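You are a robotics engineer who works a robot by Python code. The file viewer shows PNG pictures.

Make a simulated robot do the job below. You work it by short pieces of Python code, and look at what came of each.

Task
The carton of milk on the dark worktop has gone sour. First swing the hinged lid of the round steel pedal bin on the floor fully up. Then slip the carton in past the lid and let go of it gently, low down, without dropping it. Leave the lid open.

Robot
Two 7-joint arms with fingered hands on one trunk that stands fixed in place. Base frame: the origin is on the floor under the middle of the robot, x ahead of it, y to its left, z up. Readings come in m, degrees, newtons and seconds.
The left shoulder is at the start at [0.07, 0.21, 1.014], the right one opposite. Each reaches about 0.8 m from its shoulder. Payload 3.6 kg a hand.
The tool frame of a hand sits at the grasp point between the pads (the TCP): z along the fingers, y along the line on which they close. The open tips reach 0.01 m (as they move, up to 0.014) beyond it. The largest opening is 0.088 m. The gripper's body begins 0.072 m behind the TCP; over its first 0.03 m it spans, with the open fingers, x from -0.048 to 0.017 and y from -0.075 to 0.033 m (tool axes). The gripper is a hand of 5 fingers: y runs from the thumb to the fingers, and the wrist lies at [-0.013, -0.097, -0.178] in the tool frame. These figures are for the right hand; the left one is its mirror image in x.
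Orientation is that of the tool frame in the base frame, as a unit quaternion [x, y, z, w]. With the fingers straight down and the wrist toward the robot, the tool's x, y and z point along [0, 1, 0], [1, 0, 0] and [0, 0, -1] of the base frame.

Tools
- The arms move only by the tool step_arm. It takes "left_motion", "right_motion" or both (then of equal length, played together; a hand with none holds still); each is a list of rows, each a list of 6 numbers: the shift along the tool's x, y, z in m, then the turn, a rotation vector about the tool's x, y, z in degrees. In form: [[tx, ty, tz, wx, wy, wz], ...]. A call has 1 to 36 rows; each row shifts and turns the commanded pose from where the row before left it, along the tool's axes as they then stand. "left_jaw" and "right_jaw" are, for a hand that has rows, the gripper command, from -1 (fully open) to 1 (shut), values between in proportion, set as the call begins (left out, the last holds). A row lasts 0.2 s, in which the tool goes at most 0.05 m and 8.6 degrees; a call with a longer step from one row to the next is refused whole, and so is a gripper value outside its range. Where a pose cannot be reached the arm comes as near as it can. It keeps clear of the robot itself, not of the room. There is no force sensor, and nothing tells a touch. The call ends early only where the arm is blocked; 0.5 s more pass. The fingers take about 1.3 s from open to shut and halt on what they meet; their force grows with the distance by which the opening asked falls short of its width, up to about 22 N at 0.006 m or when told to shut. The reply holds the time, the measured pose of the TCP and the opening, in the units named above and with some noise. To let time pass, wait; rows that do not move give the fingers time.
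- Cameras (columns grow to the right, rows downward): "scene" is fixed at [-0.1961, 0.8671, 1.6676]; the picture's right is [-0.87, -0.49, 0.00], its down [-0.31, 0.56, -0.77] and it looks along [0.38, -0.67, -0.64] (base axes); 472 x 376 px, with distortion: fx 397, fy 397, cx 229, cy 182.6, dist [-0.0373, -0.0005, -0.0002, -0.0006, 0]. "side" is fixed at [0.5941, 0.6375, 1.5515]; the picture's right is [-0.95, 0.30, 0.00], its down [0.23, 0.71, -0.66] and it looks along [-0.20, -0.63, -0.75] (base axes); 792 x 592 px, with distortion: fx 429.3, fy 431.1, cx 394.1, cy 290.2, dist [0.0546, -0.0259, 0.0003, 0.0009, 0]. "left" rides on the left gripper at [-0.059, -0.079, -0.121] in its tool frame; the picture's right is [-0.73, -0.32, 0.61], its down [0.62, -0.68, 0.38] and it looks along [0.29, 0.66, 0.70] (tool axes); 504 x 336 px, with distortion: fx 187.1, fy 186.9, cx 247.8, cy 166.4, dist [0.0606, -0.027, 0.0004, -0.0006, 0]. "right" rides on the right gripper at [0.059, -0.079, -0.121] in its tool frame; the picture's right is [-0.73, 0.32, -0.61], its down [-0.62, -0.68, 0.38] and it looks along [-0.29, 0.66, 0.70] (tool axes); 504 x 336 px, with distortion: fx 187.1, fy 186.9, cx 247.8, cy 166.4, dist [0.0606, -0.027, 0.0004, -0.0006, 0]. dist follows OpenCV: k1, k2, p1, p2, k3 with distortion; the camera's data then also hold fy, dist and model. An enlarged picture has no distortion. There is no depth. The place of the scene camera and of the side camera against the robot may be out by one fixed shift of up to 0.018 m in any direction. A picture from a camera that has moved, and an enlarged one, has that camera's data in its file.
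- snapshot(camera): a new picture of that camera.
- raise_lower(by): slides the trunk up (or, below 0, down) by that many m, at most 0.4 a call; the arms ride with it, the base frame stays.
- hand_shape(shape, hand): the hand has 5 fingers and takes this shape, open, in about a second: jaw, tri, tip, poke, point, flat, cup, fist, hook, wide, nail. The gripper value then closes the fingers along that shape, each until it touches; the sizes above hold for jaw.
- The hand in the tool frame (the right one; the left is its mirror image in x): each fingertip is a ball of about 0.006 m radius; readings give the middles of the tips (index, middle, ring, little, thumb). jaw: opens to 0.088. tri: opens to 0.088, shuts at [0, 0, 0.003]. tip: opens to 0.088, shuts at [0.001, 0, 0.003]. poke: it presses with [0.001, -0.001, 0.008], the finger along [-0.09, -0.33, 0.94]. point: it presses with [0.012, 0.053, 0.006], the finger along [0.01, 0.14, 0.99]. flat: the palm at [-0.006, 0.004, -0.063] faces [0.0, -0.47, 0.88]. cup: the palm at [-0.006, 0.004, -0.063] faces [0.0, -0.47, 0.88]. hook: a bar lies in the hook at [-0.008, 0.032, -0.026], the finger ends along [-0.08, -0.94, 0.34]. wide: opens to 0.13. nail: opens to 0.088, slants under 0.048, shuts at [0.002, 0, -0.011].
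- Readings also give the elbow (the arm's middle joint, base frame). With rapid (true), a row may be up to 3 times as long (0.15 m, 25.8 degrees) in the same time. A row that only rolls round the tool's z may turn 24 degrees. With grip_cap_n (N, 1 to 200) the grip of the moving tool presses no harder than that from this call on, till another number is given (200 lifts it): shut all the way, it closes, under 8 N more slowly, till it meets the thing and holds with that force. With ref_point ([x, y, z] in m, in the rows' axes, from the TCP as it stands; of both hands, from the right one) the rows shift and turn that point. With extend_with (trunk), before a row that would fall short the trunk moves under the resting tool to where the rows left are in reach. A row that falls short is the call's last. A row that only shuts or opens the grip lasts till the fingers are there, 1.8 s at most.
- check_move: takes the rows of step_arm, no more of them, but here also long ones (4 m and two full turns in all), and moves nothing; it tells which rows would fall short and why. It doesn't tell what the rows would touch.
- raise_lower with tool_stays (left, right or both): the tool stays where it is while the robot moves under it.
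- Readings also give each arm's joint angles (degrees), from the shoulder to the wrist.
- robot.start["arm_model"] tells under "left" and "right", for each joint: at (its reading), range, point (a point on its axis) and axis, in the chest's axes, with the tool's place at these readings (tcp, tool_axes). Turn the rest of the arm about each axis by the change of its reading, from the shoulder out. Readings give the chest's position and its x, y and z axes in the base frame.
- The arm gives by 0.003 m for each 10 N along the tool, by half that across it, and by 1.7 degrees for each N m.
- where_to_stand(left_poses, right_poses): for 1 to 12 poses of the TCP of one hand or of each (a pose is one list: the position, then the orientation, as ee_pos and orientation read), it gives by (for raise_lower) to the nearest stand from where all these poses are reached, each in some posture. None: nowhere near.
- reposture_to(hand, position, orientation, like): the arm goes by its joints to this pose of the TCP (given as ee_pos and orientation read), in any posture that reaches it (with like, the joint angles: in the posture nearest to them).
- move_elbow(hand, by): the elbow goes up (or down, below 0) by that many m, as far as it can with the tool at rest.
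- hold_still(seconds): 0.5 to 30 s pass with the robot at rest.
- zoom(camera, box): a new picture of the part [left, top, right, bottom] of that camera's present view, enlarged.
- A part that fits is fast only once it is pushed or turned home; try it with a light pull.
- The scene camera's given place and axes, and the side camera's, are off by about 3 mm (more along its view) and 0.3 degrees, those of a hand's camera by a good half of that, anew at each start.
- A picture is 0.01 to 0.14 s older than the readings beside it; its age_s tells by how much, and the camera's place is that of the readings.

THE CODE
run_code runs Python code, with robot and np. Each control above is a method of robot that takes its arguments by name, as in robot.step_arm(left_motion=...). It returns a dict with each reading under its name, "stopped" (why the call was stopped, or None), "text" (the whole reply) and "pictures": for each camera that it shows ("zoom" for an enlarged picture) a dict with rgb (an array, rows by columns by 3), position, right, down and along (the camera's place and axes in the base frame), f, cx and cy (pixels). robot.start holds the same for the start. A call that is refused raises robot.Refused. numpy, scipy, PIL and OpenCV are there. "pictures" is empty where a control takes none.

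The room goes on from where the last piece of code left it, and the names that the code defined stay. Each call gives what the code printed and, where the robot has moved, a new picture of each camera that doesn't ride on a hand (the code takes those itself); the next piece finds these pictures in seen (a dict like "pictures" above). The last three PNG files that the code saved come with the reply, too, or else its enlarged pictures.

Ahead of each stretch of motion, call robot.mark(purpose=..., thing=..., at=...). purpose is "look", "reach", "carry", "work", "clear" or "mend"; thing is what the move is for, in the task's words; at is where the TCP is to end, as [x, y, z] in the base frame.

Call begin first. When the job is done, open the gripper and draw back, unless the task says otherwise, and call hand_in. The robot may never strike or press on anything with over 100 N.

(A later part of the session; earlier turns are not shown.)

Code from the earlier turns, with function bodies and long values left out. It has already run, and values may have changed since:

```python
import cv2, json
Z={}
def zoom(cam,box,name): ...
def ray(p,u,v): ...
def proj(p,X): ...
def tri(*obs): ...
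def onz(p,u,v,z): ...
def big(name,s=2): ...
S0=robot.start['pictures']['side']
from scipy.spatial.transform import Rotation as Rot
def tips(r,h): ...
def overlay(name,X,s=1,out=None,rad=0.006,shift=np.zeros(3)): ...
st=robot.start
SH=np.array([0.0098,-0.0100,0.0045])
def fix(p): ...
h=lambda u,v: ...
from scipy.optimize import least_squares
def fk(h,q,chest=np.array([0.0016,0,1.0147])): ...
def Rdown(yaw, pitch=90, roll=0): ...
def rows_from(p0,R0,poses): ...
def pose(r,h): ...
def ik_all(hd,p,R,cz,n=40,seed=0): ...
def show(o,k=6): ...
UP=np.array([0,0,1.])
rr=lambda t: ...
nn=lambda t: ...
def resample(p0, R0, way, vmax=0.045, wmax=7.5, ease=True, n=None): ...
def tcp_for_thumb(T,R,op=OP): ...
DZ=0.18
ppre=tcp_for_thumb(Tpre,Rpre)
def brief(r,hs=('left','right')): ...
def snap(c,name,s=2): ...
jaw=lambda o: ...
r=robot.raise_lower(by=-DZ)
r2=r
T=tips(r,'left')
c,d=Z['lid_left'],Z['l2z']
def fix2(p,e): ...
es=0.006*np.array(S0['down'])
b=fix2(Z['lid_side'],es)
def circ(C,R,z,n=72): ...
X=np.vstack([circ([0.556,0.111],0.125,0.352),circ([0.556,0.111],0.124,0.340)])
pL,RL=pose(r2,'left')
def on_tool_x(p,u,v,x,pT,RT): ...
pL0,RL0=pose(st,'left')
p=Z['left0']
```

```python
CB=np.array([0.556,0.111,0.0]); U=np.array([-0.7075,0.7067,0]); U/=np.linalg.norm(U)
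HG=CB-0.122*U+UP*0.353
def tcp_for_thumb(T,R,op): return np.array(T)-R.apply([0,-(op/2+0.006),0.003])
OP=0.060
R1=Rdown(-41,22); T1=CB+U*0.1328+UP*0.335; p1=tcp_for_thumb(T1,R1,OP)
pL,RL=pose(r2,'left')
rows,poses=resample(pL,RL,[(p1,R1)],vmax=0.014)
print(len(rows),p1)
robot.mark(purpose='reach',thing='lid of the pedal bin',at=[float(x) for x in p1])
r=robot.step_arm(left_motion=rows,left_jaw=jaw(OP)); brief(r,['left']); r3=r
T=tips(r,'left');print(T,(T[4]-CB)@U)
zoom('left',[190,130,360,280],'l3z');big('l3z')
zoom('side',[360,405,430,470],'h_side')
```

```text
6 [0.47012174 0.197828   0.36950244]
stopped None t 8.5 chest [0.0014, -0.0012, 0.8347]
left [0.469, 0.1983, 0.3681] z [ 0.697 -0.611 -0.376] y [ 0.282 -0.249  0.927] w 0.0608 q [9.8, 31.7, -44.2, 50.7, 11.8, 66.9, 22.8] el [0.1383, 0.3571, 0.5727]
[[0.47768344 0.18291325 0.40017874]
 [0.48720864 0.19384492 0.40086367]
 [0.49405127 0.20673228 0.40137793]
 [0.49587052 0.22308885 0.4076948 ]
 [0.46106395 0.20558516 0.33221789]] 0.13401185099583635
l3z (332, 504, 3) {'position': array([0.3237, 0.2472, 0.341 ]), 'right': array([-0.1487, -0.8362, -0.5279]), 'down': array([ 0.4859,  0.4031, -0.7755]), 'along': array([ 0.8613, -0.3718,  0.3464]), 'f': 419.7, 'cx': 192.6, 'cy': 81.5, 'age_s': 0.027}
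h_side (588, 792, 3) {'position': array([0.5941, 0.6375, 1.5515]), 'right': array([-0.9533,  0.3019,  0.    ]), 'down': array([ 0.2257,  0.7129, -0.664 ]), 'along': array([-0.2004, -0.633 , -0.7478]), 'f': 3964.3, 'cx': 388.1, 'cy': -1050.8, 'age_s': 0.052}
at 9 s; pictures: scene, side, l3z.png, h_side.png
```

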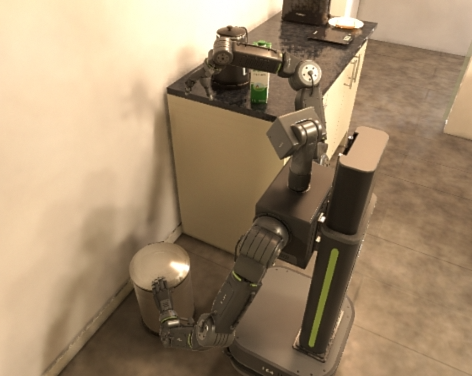

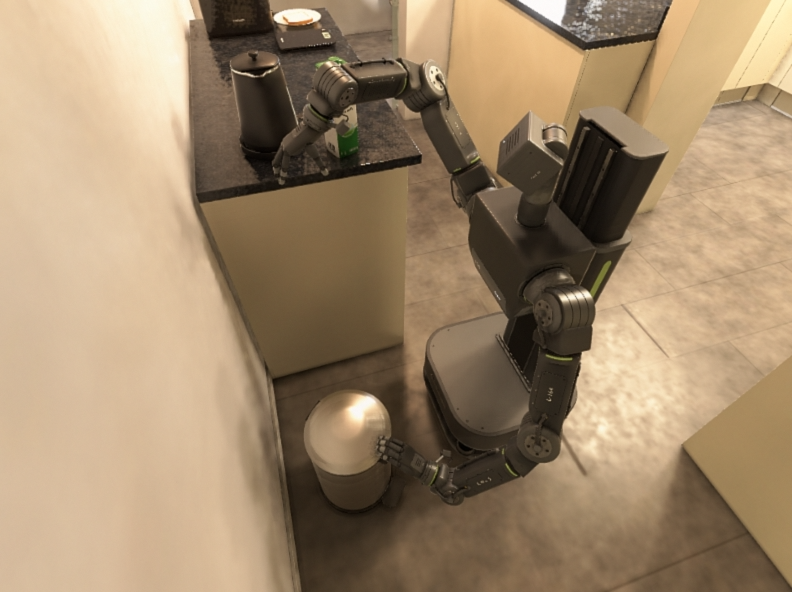

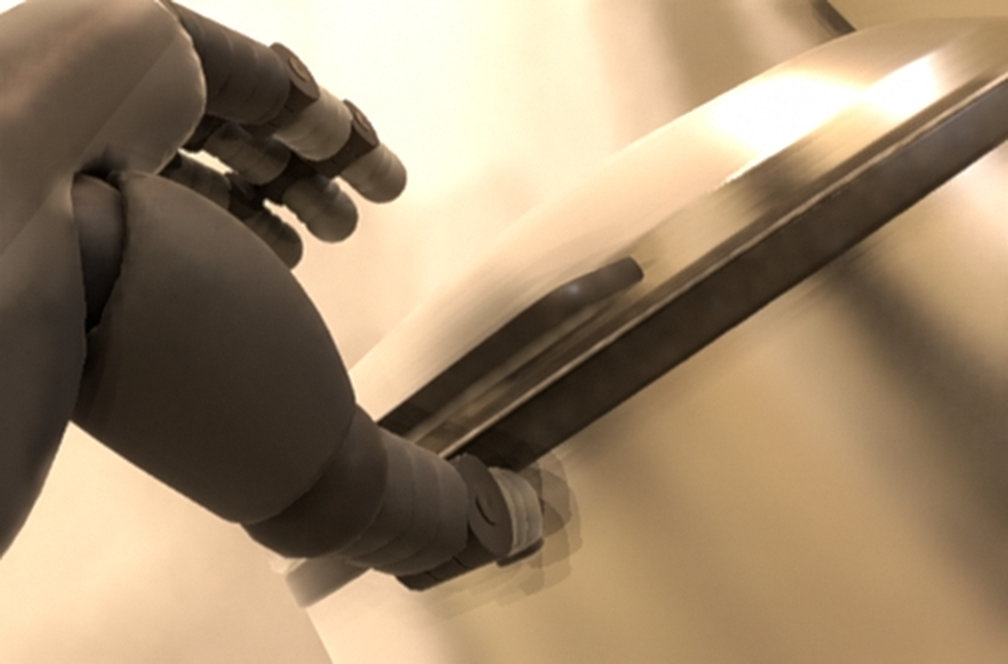

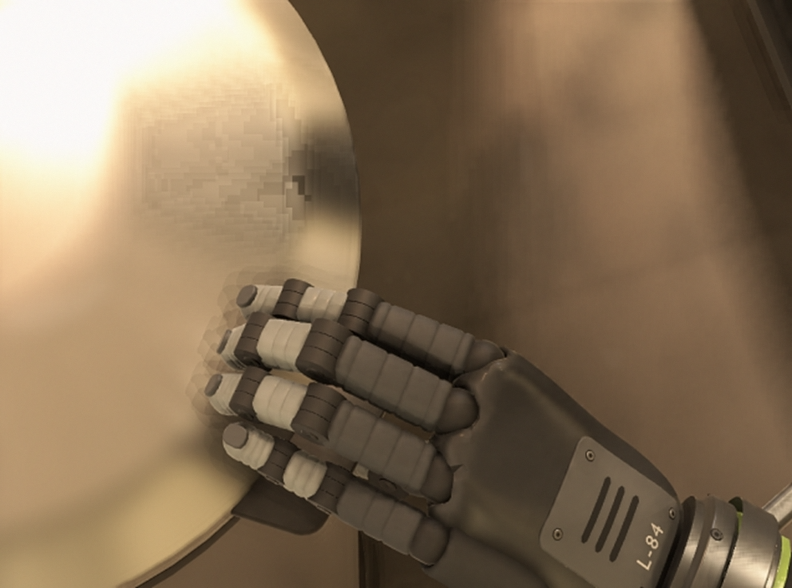

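```python
d2,d3=Z['l2z'],Z['l3z']
for k,u2,u3,s_ in [('rootR top',(534,153),(633,256),(610,336)),('rootR bot',(544,168),(644,275),(610,336)),('hl',(492,176),(574,287),(640,362))]:
    X=tri((d2,*h(*u2)),(d3,*h(*u3))); X2=tri((d2,*h(*u2)),(d3,*h(*u3)),(b,*s_)); print(k,X,X2,(X2[0]-CB)@U)
A_=np.cross(U,UP)
E=np.array([CB+U*0.142+A_*t+UP*0.356 for t in np.linspace(-.034,.034,12)]+[CB+U*t+A_*s*0.038+UP*0.356 for s in(-1,1) for t in np.linspace(.119,.138,4)])
overlay('l3z',np.vstack([E,circ(CB,0.125,0.339,120),T]),2,out='o1',rad=0.0005)
```

```text
rootR top (array([0.4122, 0.1889, 0.3516]), [0.0001, 0.0001]) (array([0.442 , 0.1692, 0.3554]), [0.0012, 0.0001, 0.0011]) 0.12178608844822905
rootR bot (array([0.4187, 0.1848, 0.3494]), [0.0004, 0.0004]) (array([0.4422, 0.1688, 0.352 ]), [0.0007, 0.0007, 0.0]) 0.12136190444815509
hl (array([0.4239, 0.1915, 0.3536]), [0.0001, 0.0001]) (array([0.4328, 0.1862, 0.3548]), [0.0003, 0.0003, 0.0]) 0.14030916312164682
at 9 s; pictures: o1.png
```

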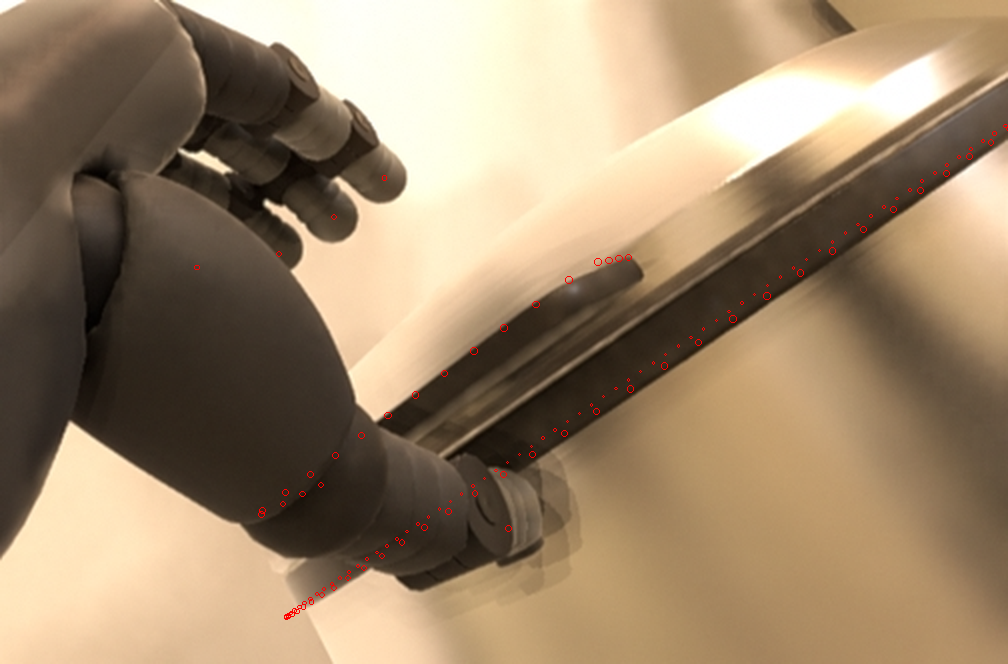

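```python
def lidpose(th,rho,dl,phi,yaw,op):
    R=Rdown(yaw,phi); return tcp_for_thumb(HG+rho*rr(th)-dl*nn(th),R,op),R
key=np.array([[-2.5,0.2555,0.009,22,-41],[0,0.255,0.009,24,-41],[8,0.2545,0.010,32,-41.5],[16,0.248,0.013,41,-42],[25,0.241,0.015,49,-42.5],[48,0.238,0.015,64,-44]])
ths=[-1,1.5,4.5,8,12,16.5,21.5,27,32.5,38,43,46.5,48]
poses=[lidpose(t,*[np.interp(t,key[:,0],key[:,i]) for i in range(1,5)],0.0608) for t in ths]
pL,RL=pose(r3,'left'); rows=rows_from(pL,RL,poses)
rest=[lidpose(t,0.238,0.012,ph,-45,0.05) for t,ph in[(60,70),(75,77),(90,83),(105,88),(110,88)]]
print(robot.check_move(left_motion=rows_from(pL,RL,poses+rest))['text'])
print(np.round(rows,3)[:3])
robot.mark(purpose='work',thing='lid of the pedal bin',at=[float(x) for x in poses[-1][0]])
r=robot.step_arm(left_motion=rows); brief(r,['left']); r4=r
T=tips(r,'left');print(T)
snap('left','left4')
zoom('side',[280,365,440,515],'b_side')
zoom('scene',[105,190,225,350],'b_scene');big('b_scene')
```

```text
left hand would fall short: row 18 (row 18: the arm is stretched; short by 0.011 m and 0.0 degrees; no clear posture reaches the last pose from here; it does with the tool turned by [0.0, -30.0, 1.0] degrees about the base axes; with extend_with the robot looks for a place from which the rows are in reach)
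left fingertips at the last pose, as now bent (base frame): [[0.737, -0.076, 0.584], [0.747, -0.066, 0.585], [0.757, -0.056, 0.588], [0.767, -0.048, 0.599], [0.689, -0.021, 0.582]]
[[ 0.000e+00  6.000e-03 -1.000e-03  1.132e+00  2.290e-01 -1.650e-01]
 [-0.000e+00  1.000e-02 -3.000e-03  2.300e+00 -8.500e-02  3.900e-02]
 [-0.000e+00  1.200e-02 -3.000e-03  3.000e+00 -1.670e-01  8.500e-02]]
stopped None t 12.6 chest [0.0024, 0.0005, 0.8342]
left [0.5458, 0.1216, 0.542] z [ 0.315 -0.304 -0.899] y [ 0.647 -0.624  0.438] w 0.0607 q [64.3, 56.3, -90.0, 106.3, 33.5, -13.6, 39.4] el [0.2449, 0.4506, 0.7513]
[[0.56613222 0.09392339 0.55472028]
 [0.57649305 0.1040756  0.55525489]
 [0.58479352 0.11579825 0.55787246]
 [0.59215238 0.12745505 0.56885955]
 [0.52291568 0.14395881 0.52250714]]
b_side (588, 792, 3) {'position': array([0.5941, 0.6375, 1.5515]), 'right': array([-0.9533,  0.3019,  0.    ]), 'down': array([ 0.2257,  0.7129, -0.664 ]), 'along': array([-0.2004, -0.633 , -0.7478]), 'f': 1718.3, 'cx': 531.6, 'cy': -296.8, 'age_s': 0.097}
b_scene (376, 472, 3) {'position': array([-0.1961,  0.8671,  1.6676]), 'right': array([-0.8728, -0.4881,  0.    ]), 'down': array([-0.3118,  0.5575, -0.7694]), 'along': array([ 0.3756, -0.6715, -0.6387]), 'f': 923.6, 'cx': 386.2, 'cy': -17.2, 'age_s': 0.087}
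at 13 s; pictures: scene, side, left4.png, b_side.png, b_scene.png
```

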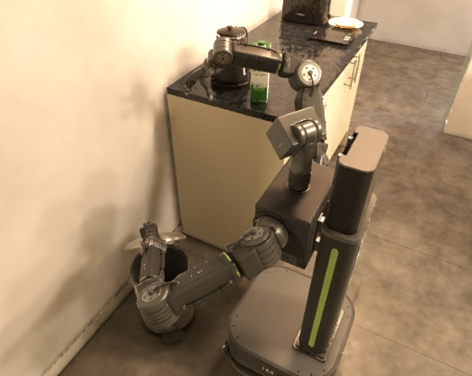

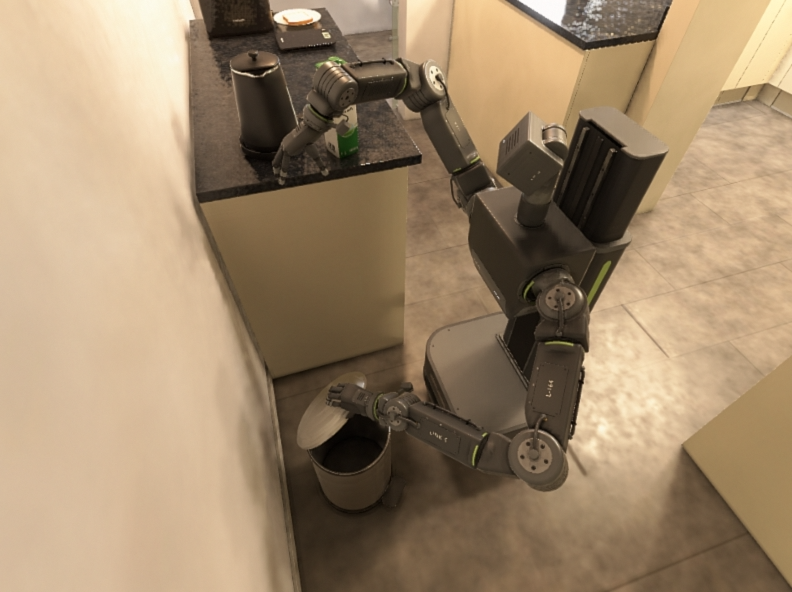

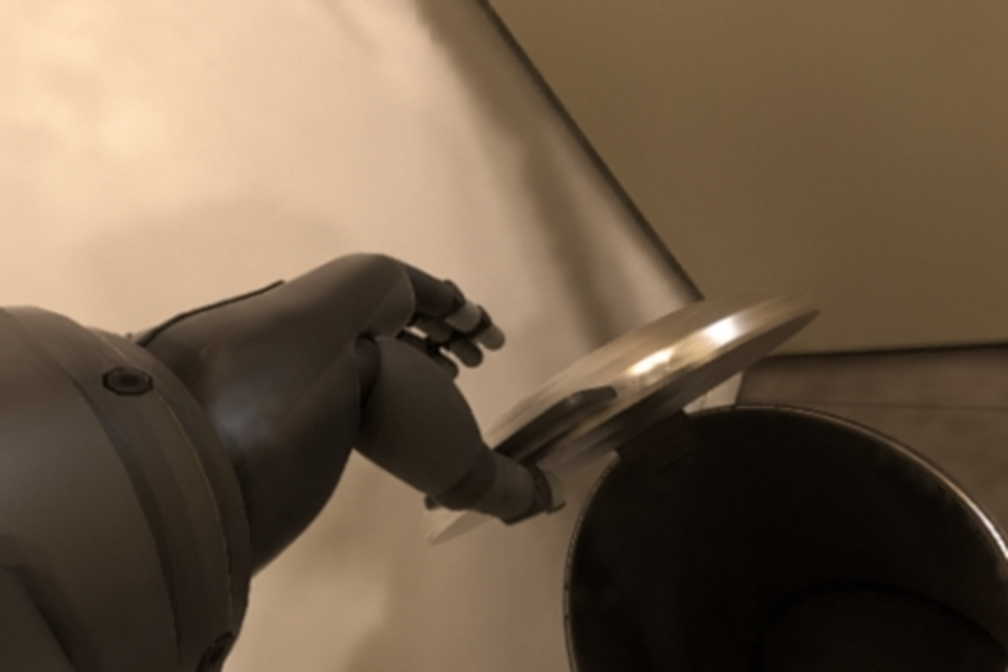

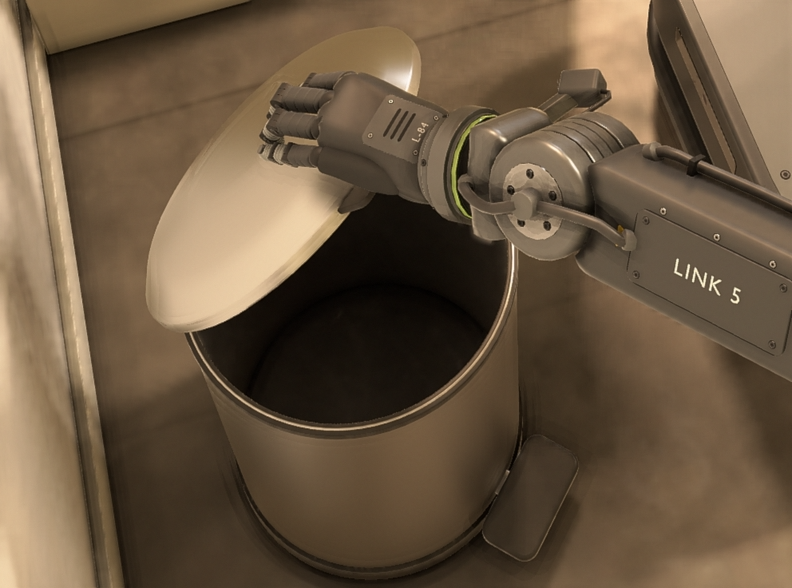

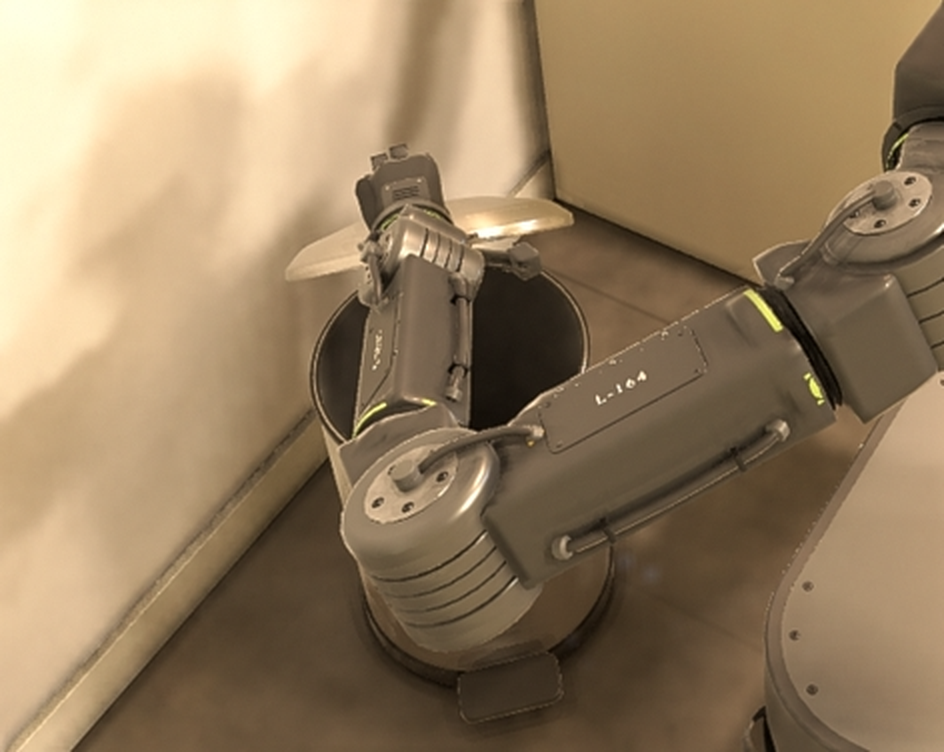

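```python
def lid_pts(th,n=48,H=None):
    H=HG if H is None else H
    t=np.linspace(0,2*np.pi,n,endpoint=False)
    rim=[H+rr(th)*(0.122+0.125*np.cos(x))+A_*0.125*np.sin(x)-0.005*nn(th) for x in t]
    tab=[H+rr(th)*0.265+A_*s+0.003*nn(th) for s in np.linspace(-.034,.034,8)]+[H+rr(th)*0.242+A_*s+0.003*nn(th) for s in(-.038,.038)]
    return np.array(rim+tab)
zoom('left',[190,120,430,290],'l4z')
overlay('l4z',np.vstack([lid_pts(48),circ(CB,0.122,0.347),T]),2,out='o1',rad=0.0008)
overlay('b_side',np.vstack([lid_pts(48),circ(CB,0.122,0.347),circ(CB,0.115,0.02)]),1,out='o2',rad=0.001,shift=SH-es)
```

```text
l4z (332, 504, 3) {'position': array([0.417 , 0.1639, 0.6147]), 'right': array([-0.5209, -0.5047, -0.6884]), 'down': array([ 0.1146,  0.7578, -0.6423]), 'along': array([ 0.8458, -0.4135, -0.337 ]), 'f': 372.1, 'cx': 133.2, 'cy': 91.5, 'age_s': 0.038}
at 13 s; pictures: l4z.png, o1.png, o2.png
```

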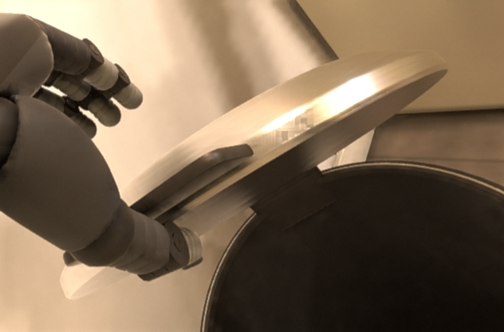

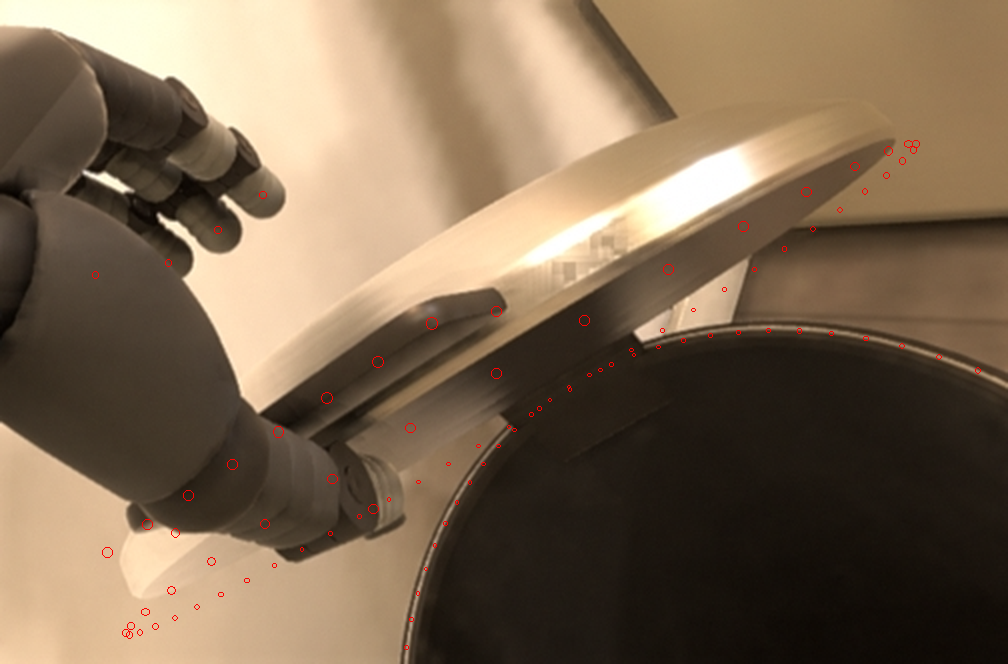

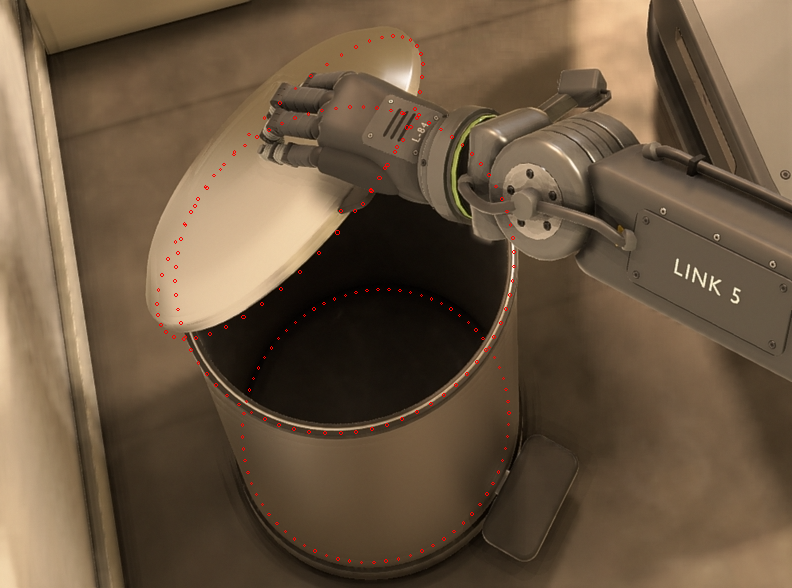

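```python
def lid_xf(X,th,hr,hz):
    H=CB-hr*U+UP*hz; Rm=Rot.from_rotvec(A_*np.radians(th)); return Rm.apply(X-H)+H
rim0=circ(CB,0.1245,0.348,720)
tab0=np.array([CB+U*0.1205+A_*s*0.038+UP*0.3558 for s in(-1,1)])
print(A_,lid_xf(tab0,48,0.122,0.353))
l4=Z['l4z']
obs=np.array([h(*x) for x in[(893,142),(137,597),(600,279),(450,366),(750,198),(720,275),(800,226),(450,441)]])
bs=fix2(Z['b_side'],es); obs2=np.array([(195,331),(250,303),(300,258),(421,75)])
def f(x):
    P=proj(l4,lid_xf(rim0,*x)); e=[np.linalg.norm(P-o,axis=1).min() for o in obs]
    P=proj(bs,lid_xf(rim0,*x)); e+=[np.linalg.norm(P-o,axis=1).min()*.5 for o in obs2]
    q=proj(l4,lid_xf(tab0,*x))[0]-np.array(h(497,289))
    return np.r_[e,q]
s=least_squares(f,[48,0.128,0.352],x_scale=[1,.004,.004],diff_step=1e-3);print(s.x,s.fun.round(1))
overlay('l4z',np.vstack([lid_xf(rim0[::12],*s.x),lid_xf(tab0,*s.x)]),2,out='o1',rad=0.0008)
th,hr,hz=s.x
H2=CB-hr*U+UP*hz; v=T[4]-H2; print('thumb rho, n',v@rr(th),v@nn(th),'edge rho',hr+0.143,'tab under n',0.353-hz)
```

```text
[ 0.70670666  0.70750667 -0.        ] [[0.50213016 0.11109919 0.53508619]
 [0.55583987 0.16486969 0.53508619]]
[47.85406151  0.12528444  0.34552221] [ 1.   0.9  1.2  3.2  1.5  0.5  2.7  3.5  0.3  0.8  0.1  3.9 -5.1  1.3]
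thumb rho, n 0.24662831211190295 -0.00875485164362469 edge rho 0.2682844439974225 tab under n 0.007477785813440829
at 13 s; pictures: o1.png
```

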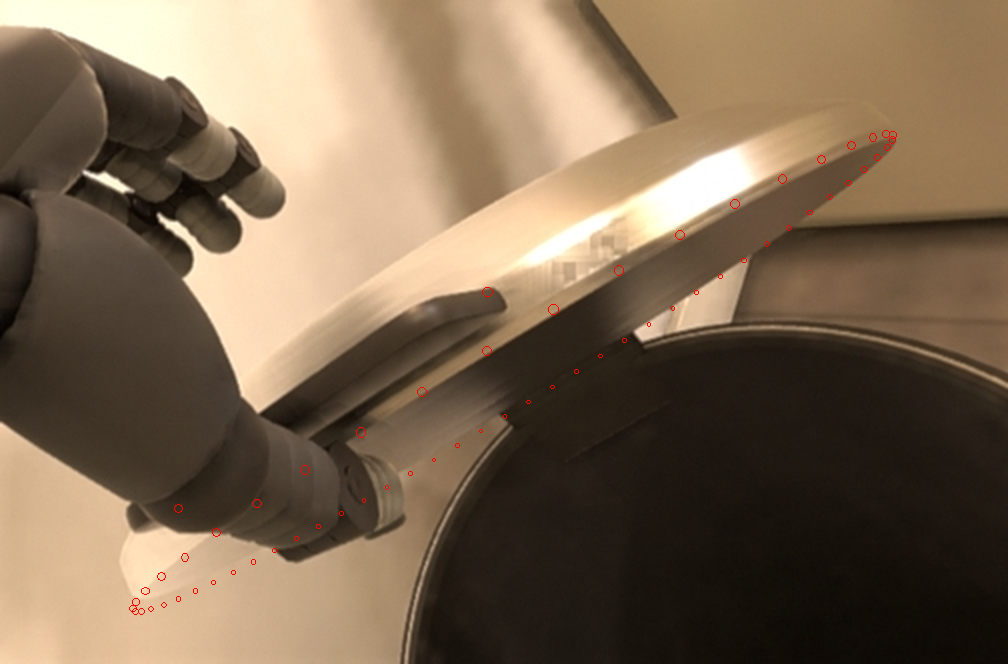

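```python
HG=CB-0.126*U+UP*0.3465
OP=0.040
key=np.array([[48,0.246,0.009,64,-44],[60,0.240,0.008,70,-45],[72,0.237,0.007,76,-45],[87,0.236,0.007,81,-45]])
ths=[50,54,59,64.5,70,75,79.5,83,85.5,87]
ops=np.interp(np.arange(len(ths)),[0,2],[0.052,OP])
poses=[lidpose(t,*[np.interp(t,key[:,0],key[:,i]) for i in range(1,5)],o) for t,o in zip(ths,ops)]
pL,RL=pose(r4,'left'); rows=rows_from(pL,RL,poses)
rest=[lidpose(t,0.236,0.007,ph,-45,OP) for t,ph in[(95,83),(105,85),(110,85)]]
print(robot.check_move(left_motion=rows_from(pL,RL,poses+rest))['text'])
robot.mark(purpose='work',thing='lid of the pedal bin',at=[float(x) for x in poses[-1][0]])
r=robot.step_arm(left_motion=rows,left_jaw=jaw(OP)); brief(r,['left']); r5=r
T=tips(r,'left');print(T)
zoom('left',[190,100,504,336],'l5z');big('l5z')
zoom('side',[260,345,440,515],'b_side')
zoom('scene',[95,170,225,350],'b_scene');big('b_scene')
```

```text
left hand would fall short: row 13 (row 13: the arm is stretched; short by 0.006 m and 0.0 degrees; the last pose is in reach with the trunk moved by -0.05 m; with extend_with the robot looks for a place from which the rows are in reach)
left fingertips at the last pose, as now bent (base frame): [[0.738, -0.077, 0.573], [0.747, -0.067, 0.574], [0.757, -0.057, 0.577], [0.767, -0.048, 0.588], [0.69, -0.022, 0.568]]
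stopped None t 15.5 chest [0.0023, -0.0004, 0.8359]
left [0.6478, 0.0183, 0.5861] z [ 0.107 -0.109 -0.988] y [ 0.696 -0.701  0.153] w 0.0403 q [90.8, 23.1, -108.4, 72.9, 90.5, -27.2, 7.5] el [0.3645, 0.3055, 0.8297]
[[ 0.66292553 -0.00346204  0.58680135]
 [ 0.67251198  0.00618555  0.58738771]
 [ 0.6819598   0.01611648  0.59055875]
 [ 0.691864    0.02530823  0.60003337]
 [ 0.62876495  0.03704103  0.57953869]]
l5z (332, 504, 3) {'position': array([0.5392, 0.044 , 0.6952]), 'right': array([-0.6743, -0.3527, -0.6487]), 'down': array([ 0.0072,  0.8753, -0.4835]), 'along': array([ 0.7384, -0.3307, -0.5877]), 'f': 245.5, 'cx': 123.3, 'cy': 86.2, 'age_s': 0.051}
b_side (588, 792, 3) {'position': array([0.5941, 0.6375, 1.5515]), 'right': array([-0.9533,  0.3019,  0.    ]), 'down': array([ 0.2257,  0.7129, -0.664 ]), 'along': array([-0.2004, -0.633 , -0.7478]), 'f': 1513.5, 'cx': 550.3, 'cy': -191.4, 'age_s': 0.043}
b_scene (376, 472, 3) {'position': array([-0.1961,  0.8671,  1.6676]), 'right': array([-0.8728, -0.4881,  0.    ]), 'down': array([-0.3118,  0.5575, -0.7694]), 'along': array([ 0.3756, -0.6715, -0.6387]), 'f': 821.1, 'cx': 380.1, 'cy': 26.0, 'age_s': 0.099}
at 16 s; pictures: scene, side, l5z.png, b_side.png, b_scene.png
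```

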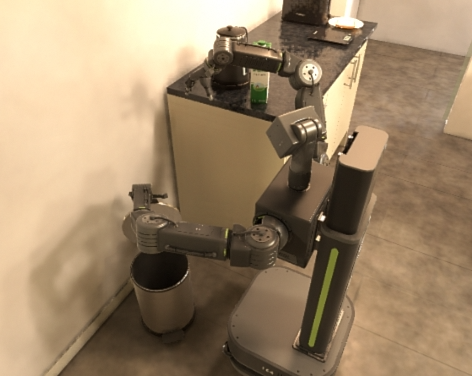

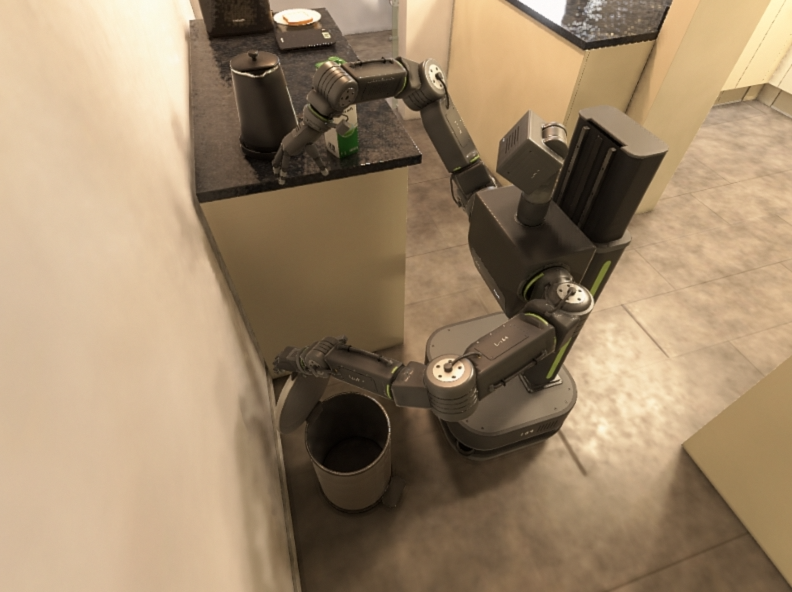

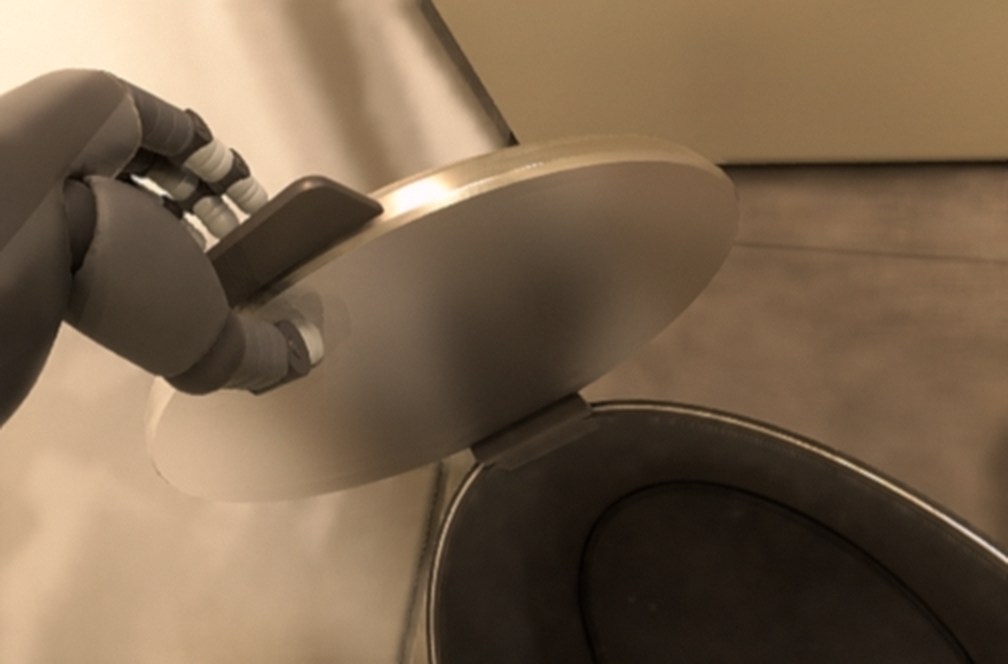

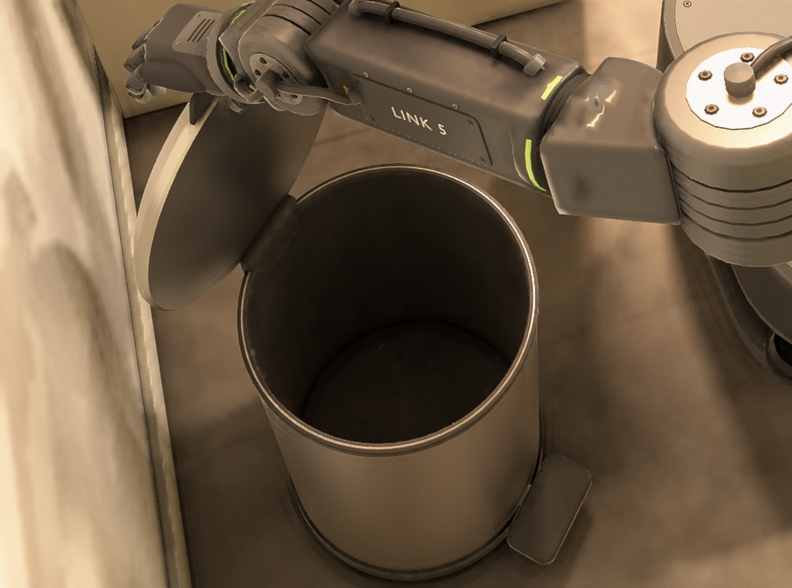

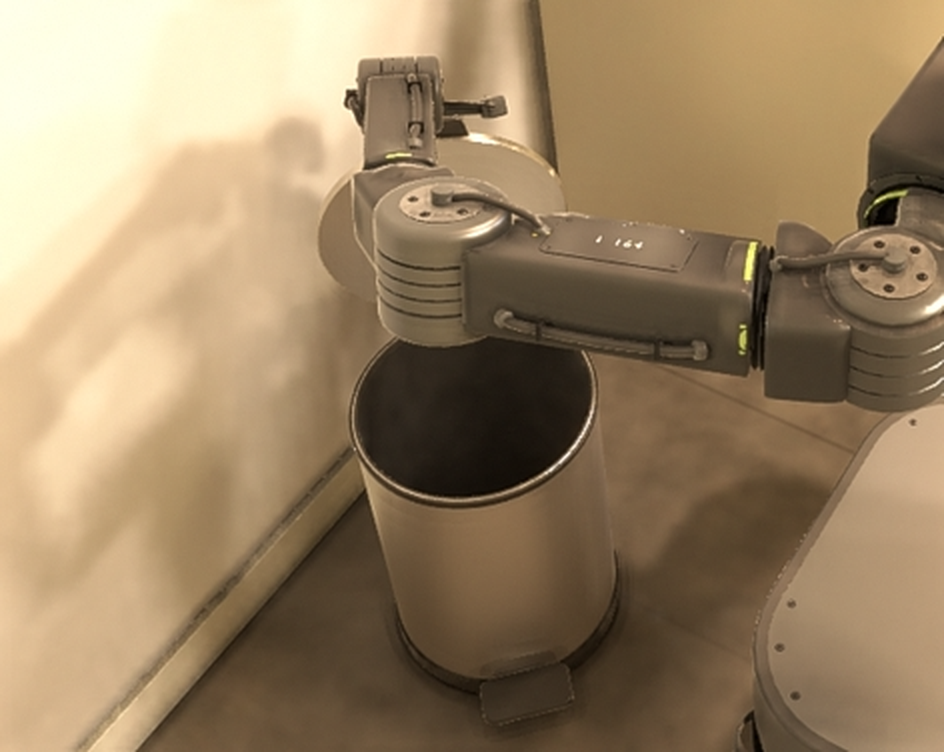

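```python
l5=Z['l5z']
obs=np.array([h(*x) for x in[(739,210),(620,163),(450,200),(340,252),(152,450),(240,501),(400,475),(650,345),(710,280)]])
def fitlid(cam,obs,x0,free=True):
    def f(x):
        xx=x if free else [x[0],*x0[1:]]
        P=proj(cam,lid_xf(rim0,*xx)); return np.array([np.linalg.norm(P-o,axis=1).min() for o in obs])
    s=least_squares(f,x0 if free else x0[:1],x_scale=[1,.004,.004] if free else 1,diff_step=2e-3);print(s.x,s.fun.round(1)); return s.x
x5=fitlid(l5,obs,[86,0.126,0.3465]); fitlid(l5,obs,[86,0.126,0.3465],False)
th,hr,hz=x5; H2=CB-hr*U+UP*hz
for t in T: v=t-H2; print('rho,n',(v@rr(th)).round(4),(v@nn(th)).round(4))
# rim inner edge and floor edge
rimI=[h(*x) for x in[(444,620),(455,535),(650,418),(800,447),(950,535)]]
for z in(0.345,0.348):
    X=np.array([onz(l5,u,v,z)[:2] for u,v in rimI]); print(z,np.linalg.norm(X-CB[:2],axis=1).round(4))
fl=[h(*x) for x in[(580,590),(598,520),(690,483),(800,515),(900,582),(968,655)]]
for z in(0.0,0.01,0.02,0.03,0.04):
    X=np.array([onz(l5,u,v,z)[:2] for u,v in fl]); print(z,np.linalg.norm(X-CB[:2],axis=1).round(4))
bs=fix2(Z['b_side'],es)
for z in(0.347,):
    X=np.array([onz(bs,u,v,z)[:2] for u,v in[(247,330),(400,170),(529,300),(370,443),(290,410),(490,400),(490,205)]])
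    print(least_squares(lambda x:np.linalg.norm(X-x[:2],axis=1)-x[2],[.55,.1,.12]).x)
for z in(0.0,0.01,0.02,0.03,0.04):
    X=np.array([onz(bs,u,v,z)[:2] for u,v in[(303,408),(340,348),(420,320),(500,350)]]); print(z,np.linalg.norm(X-CB[:2],axis=1).round(4))
```

```text
[87.87920602  0.123549    0.34662864] [6.  0.2 0.8 1.1 1.5 4.9 3.3 0.9 1.3]
[86.79345172] [6.  0.4 1.6 1.4 3.5 4.5 0.9 3.9 3.5]
rho,n 0.2388 0.0419
rho,n 0.2394 0.0418
rho,n 0.2426 0.0416
rho,n 0.252 0.0425
rho,n 0.2335 -0.0112
0.345 [0.1142 0.1164 0.1184 0.1215 0.1179]
0.348 [0.113  0.1154 0.1179 0.121  0.1175]
0.0 [0.1233 0.1238 0.1215 0.1189 0.1191 0.1193]
0.01 [0.1211 0.1223 0.1205 0.1182 0.1183 0.1184]
0.02 [0.119  0.1206 0.1196 0.1174 0.1176 0.1174]
0.03 [0.1169 0.119  0.1186 0.1167 0.1167 0.1163]
0.04 [0.1147 0.1174 0.1177 0.116  0.1159 0.1154]
[0.55329392 0.1124003  0.11602468]
0.0 [0.1203 0.1287 0.1283 0.1271]
0.01 [0.1177 0.1247 0.1241 0.1243]
0.02 [0.1152 0.1208 0.1198 0.1216]
0.03 [0.1127 0.1168 0.1156 0.1189]
0.04 [0.1103 0.1128 0.1114 0.1164]
at 16 s; pictures: none, as the robot has not moved
```

```python
poses=[lidpose(t,0.236,0.007,ph,-45,OP) for t,ph in[(88.5,81.5),(90.5,82),(92.5,82.5),(94,83)]]
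pL,RL=pose(r5,'left'); rows=rows_from(pL,RL,poses)
robot.mark(purpose='work',thing='lid of the pedal bin',at=[float(x) for x in poses[-1][0]])
r=robot.step_arm(left_motion=rows); brief(r,['left']); r6=r
T=tips(r,'left');print(T)
zoom('left',[190,100,504,336],'l6z');big('l6z')
zoom('side',[260,345,440,515],'b_side6')
overlay('l6z',np.vstack([lid_xf(rim0[::12],94,0.1245,0.3466),circ(CB,0.122,0.347)]),2,out='o1',rad=0.0008)
```

```text
stopped None t 17.0 chest [0.0022, -0.0004, 0.836]
left [0.6717, -0.0018, 0.5904] z [ 0.088 -0.082 -0.993] y [ 0.705 -0.699  0.121] w 0.041 q [88.7, 16.2, -104.8, 61.5, 96.0, -32.0, 0.1] el [0.373, 0.2698, 0.8243]
[[ 0.68701528 -0.02343962  0.59022982]
 [ 0.69653183 -0.01372695  0.59087728]
 [ 0.70595955 -0.00379949  0.5941182 ]
 [ 0.71597669  0.00522915  0.60363085]
 [ 0.65300709  0.01801257  0.58397371]]
l6z (332, 504, 3) {'position': array([0.5639, 0.0212, 0.7017]), 'right': array([-0.6856, -0.3432, -0.6419]), 'down': array([-0.009 ,  0.8858, -0.464 ]), 'along': array([ 0.7279, -0.3123, -0.6104]), 'f': 245.5, 'cx': 123.3, 'cy': 86.2, 'age_s': 0.032}
b_side6 (588, 792, 3) {'position': array([0.5941, 0.6375, 1.5515]), 'right': array([-0.9533,  0.3019,  0.    ]), 'down': array([ 0.2257,  0.7129, -0.664 ]), 'along': array([-0.2004, -0.633 , -0.7478]), 'f': 1513.5, 'cx': 550.3, 'cy': -191.4, 'age_s': 0.091}
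at 17 s; pictures: scene, side, l6z.png, b_side6.png, o1.png
```

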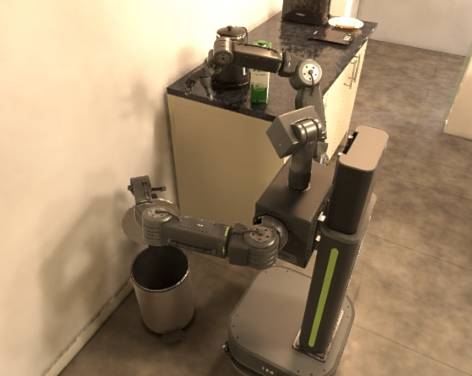

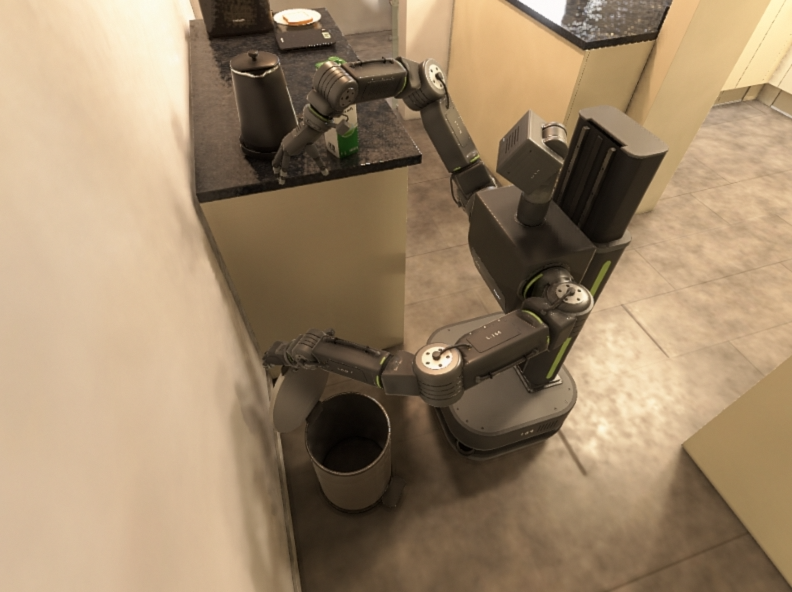

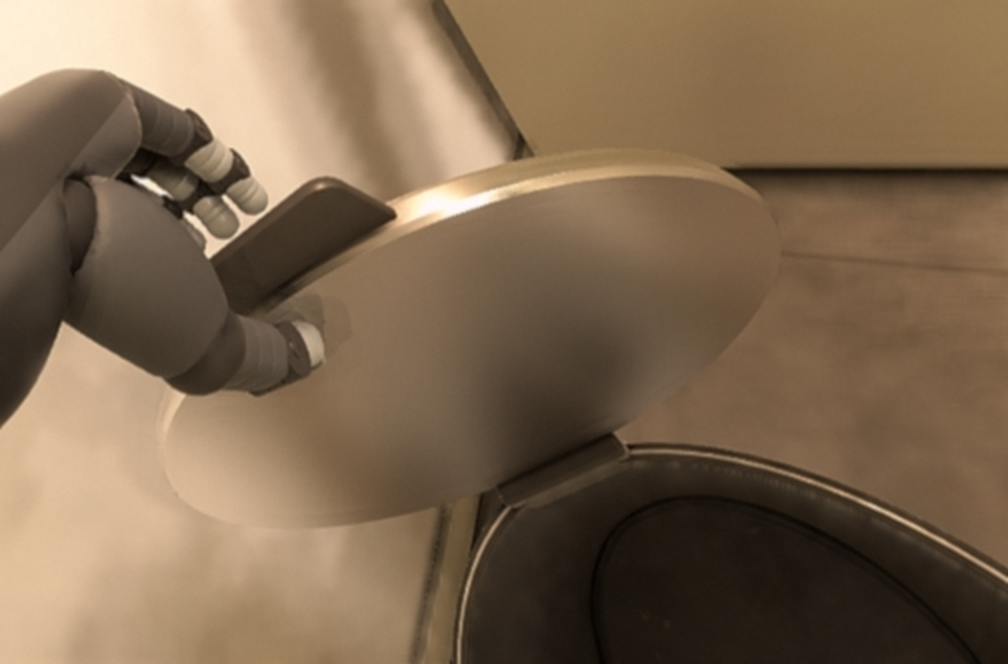

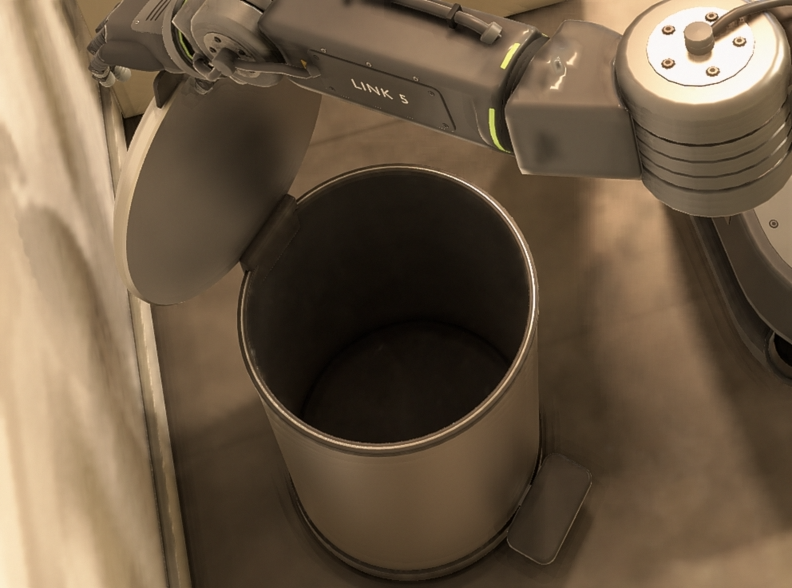

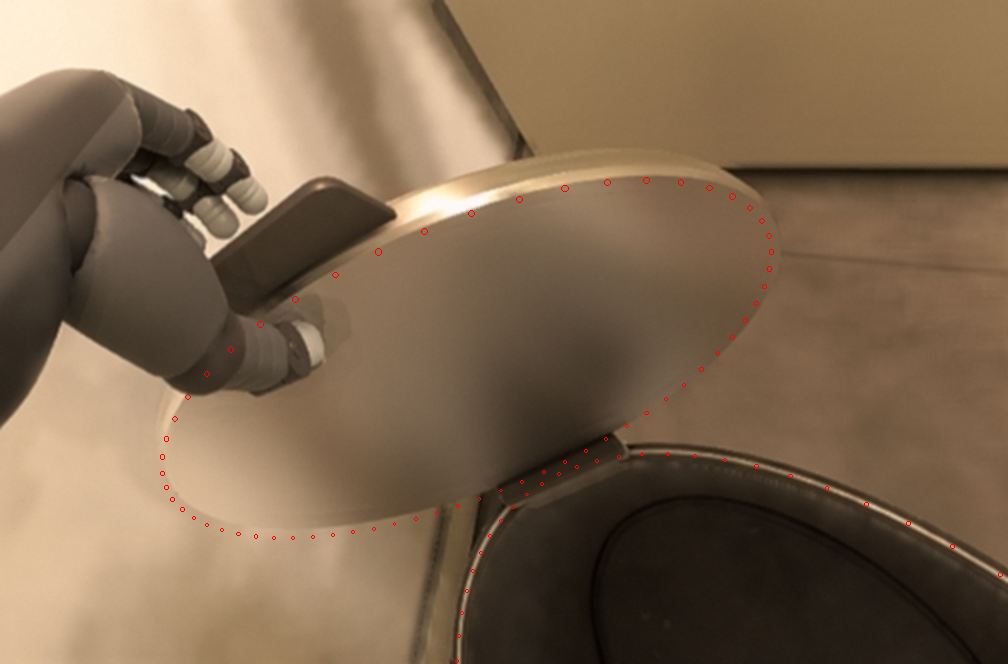

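```python
poses=[lidpose(t,0.236,0.007,ph,-45,OP) for t,ph in[(95.5,83.3),(97.3,83.7),(99,84),(100,84.2)]]
pL,RL=pose(r6,'left'); rows=rows_from(pL,RL,poses)
robot.mark(purpose='work',thing='lid of the pedal bin',at=[float(x) for x in poses[-1][0]])
r=robot.step_arm(left_motion=rows); brief(r,['left']); r7=r
T=tips(r,'left');print(T)
zoom('left',[190,100,504,336],'l7z');big('l7z')
zoom('side',[260,345,440,515],'b_side7')
def shift_of(a,b,box):
    g=lambda p:cv2.cvtColor(p['rgb'][box[1]:box[3],box[0]:box[2]],cv2.COLOR_RGB2GRAY).astype(np.float32)
    return np.round(cv2.phaseCorrelate(g(Z[a]),g(Z[b]),cv2.createHanningWindow((box[2]-box[0],box[3]-box[1]),cv2.CV_32F))[0],2)
print('rim',shift_of('b_side6','b_side7',[300,330,560,480]),'pedal',shift_of('b_side6','b_side7',[480,440,610,580]))
overlay('l7z',np.vstack([lid_xf(rim0[::12],100,0.1245,0.3466),circ(CB,0.122,0.347)]),2,out='o1',rad=0.0008)
```

```text
stopped None t 18.4 chest [0.0015, -0.0001, 0.837]
left [0.6857, -0.0201, 0.5842] z [ 0.069 -0.077 -0.995] y [ 0.703 -0.704  0.103] w 0.0408 q [86.0, 9.7, -101.1, 50.3, 100.1, -35.6, -7.9] el [0.3733, 0.2315, 0.8082]
[[ 0.70088232 -0.04182612  0.58362327]
 [ 0.71046622 -0.03217189  0.58413776]
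 [ 0.72001237 -0.02231606  0.58724799]
 [ 0.73026304 -0.01339555  0.59661273]
 [ 0.66730306 -0.00157213  0.57907257]]
l7z (332, 504, 3) {'position': array([0.579 , 0.0023, 0.6993]), 'right': array([-0.6975, -0.3326, -0.6348]), 'down': array([-0.0106,  0.8904, -0.4549]), 'along': array([ 0.7166, -0.3106, -0.6245]), 'f': 245.5, 'cx': 123.3, 'cy': 86.2, 'age_s': 0.03}
b_side7 (588, 792, 3) {'position': array([0.5941, 0.6375, 1.5515]), 'right': array([-0.9533,  0.3019,  0.    ]), 'down': array([ 0.2257,  0.7129, -0.664 ]), 'along': array([-0.2004, -0.633 , -0.7478]), 'f': 1513.5, 'cx': 550.3, 'cy': -191.4, 'age_s': 0.089}
rim [-14.18 -12.3 ] pedal [-0.71 -4.14]
at 18 s; pictures: scene, side, l7z.png, b_side7.png, o1.png
```

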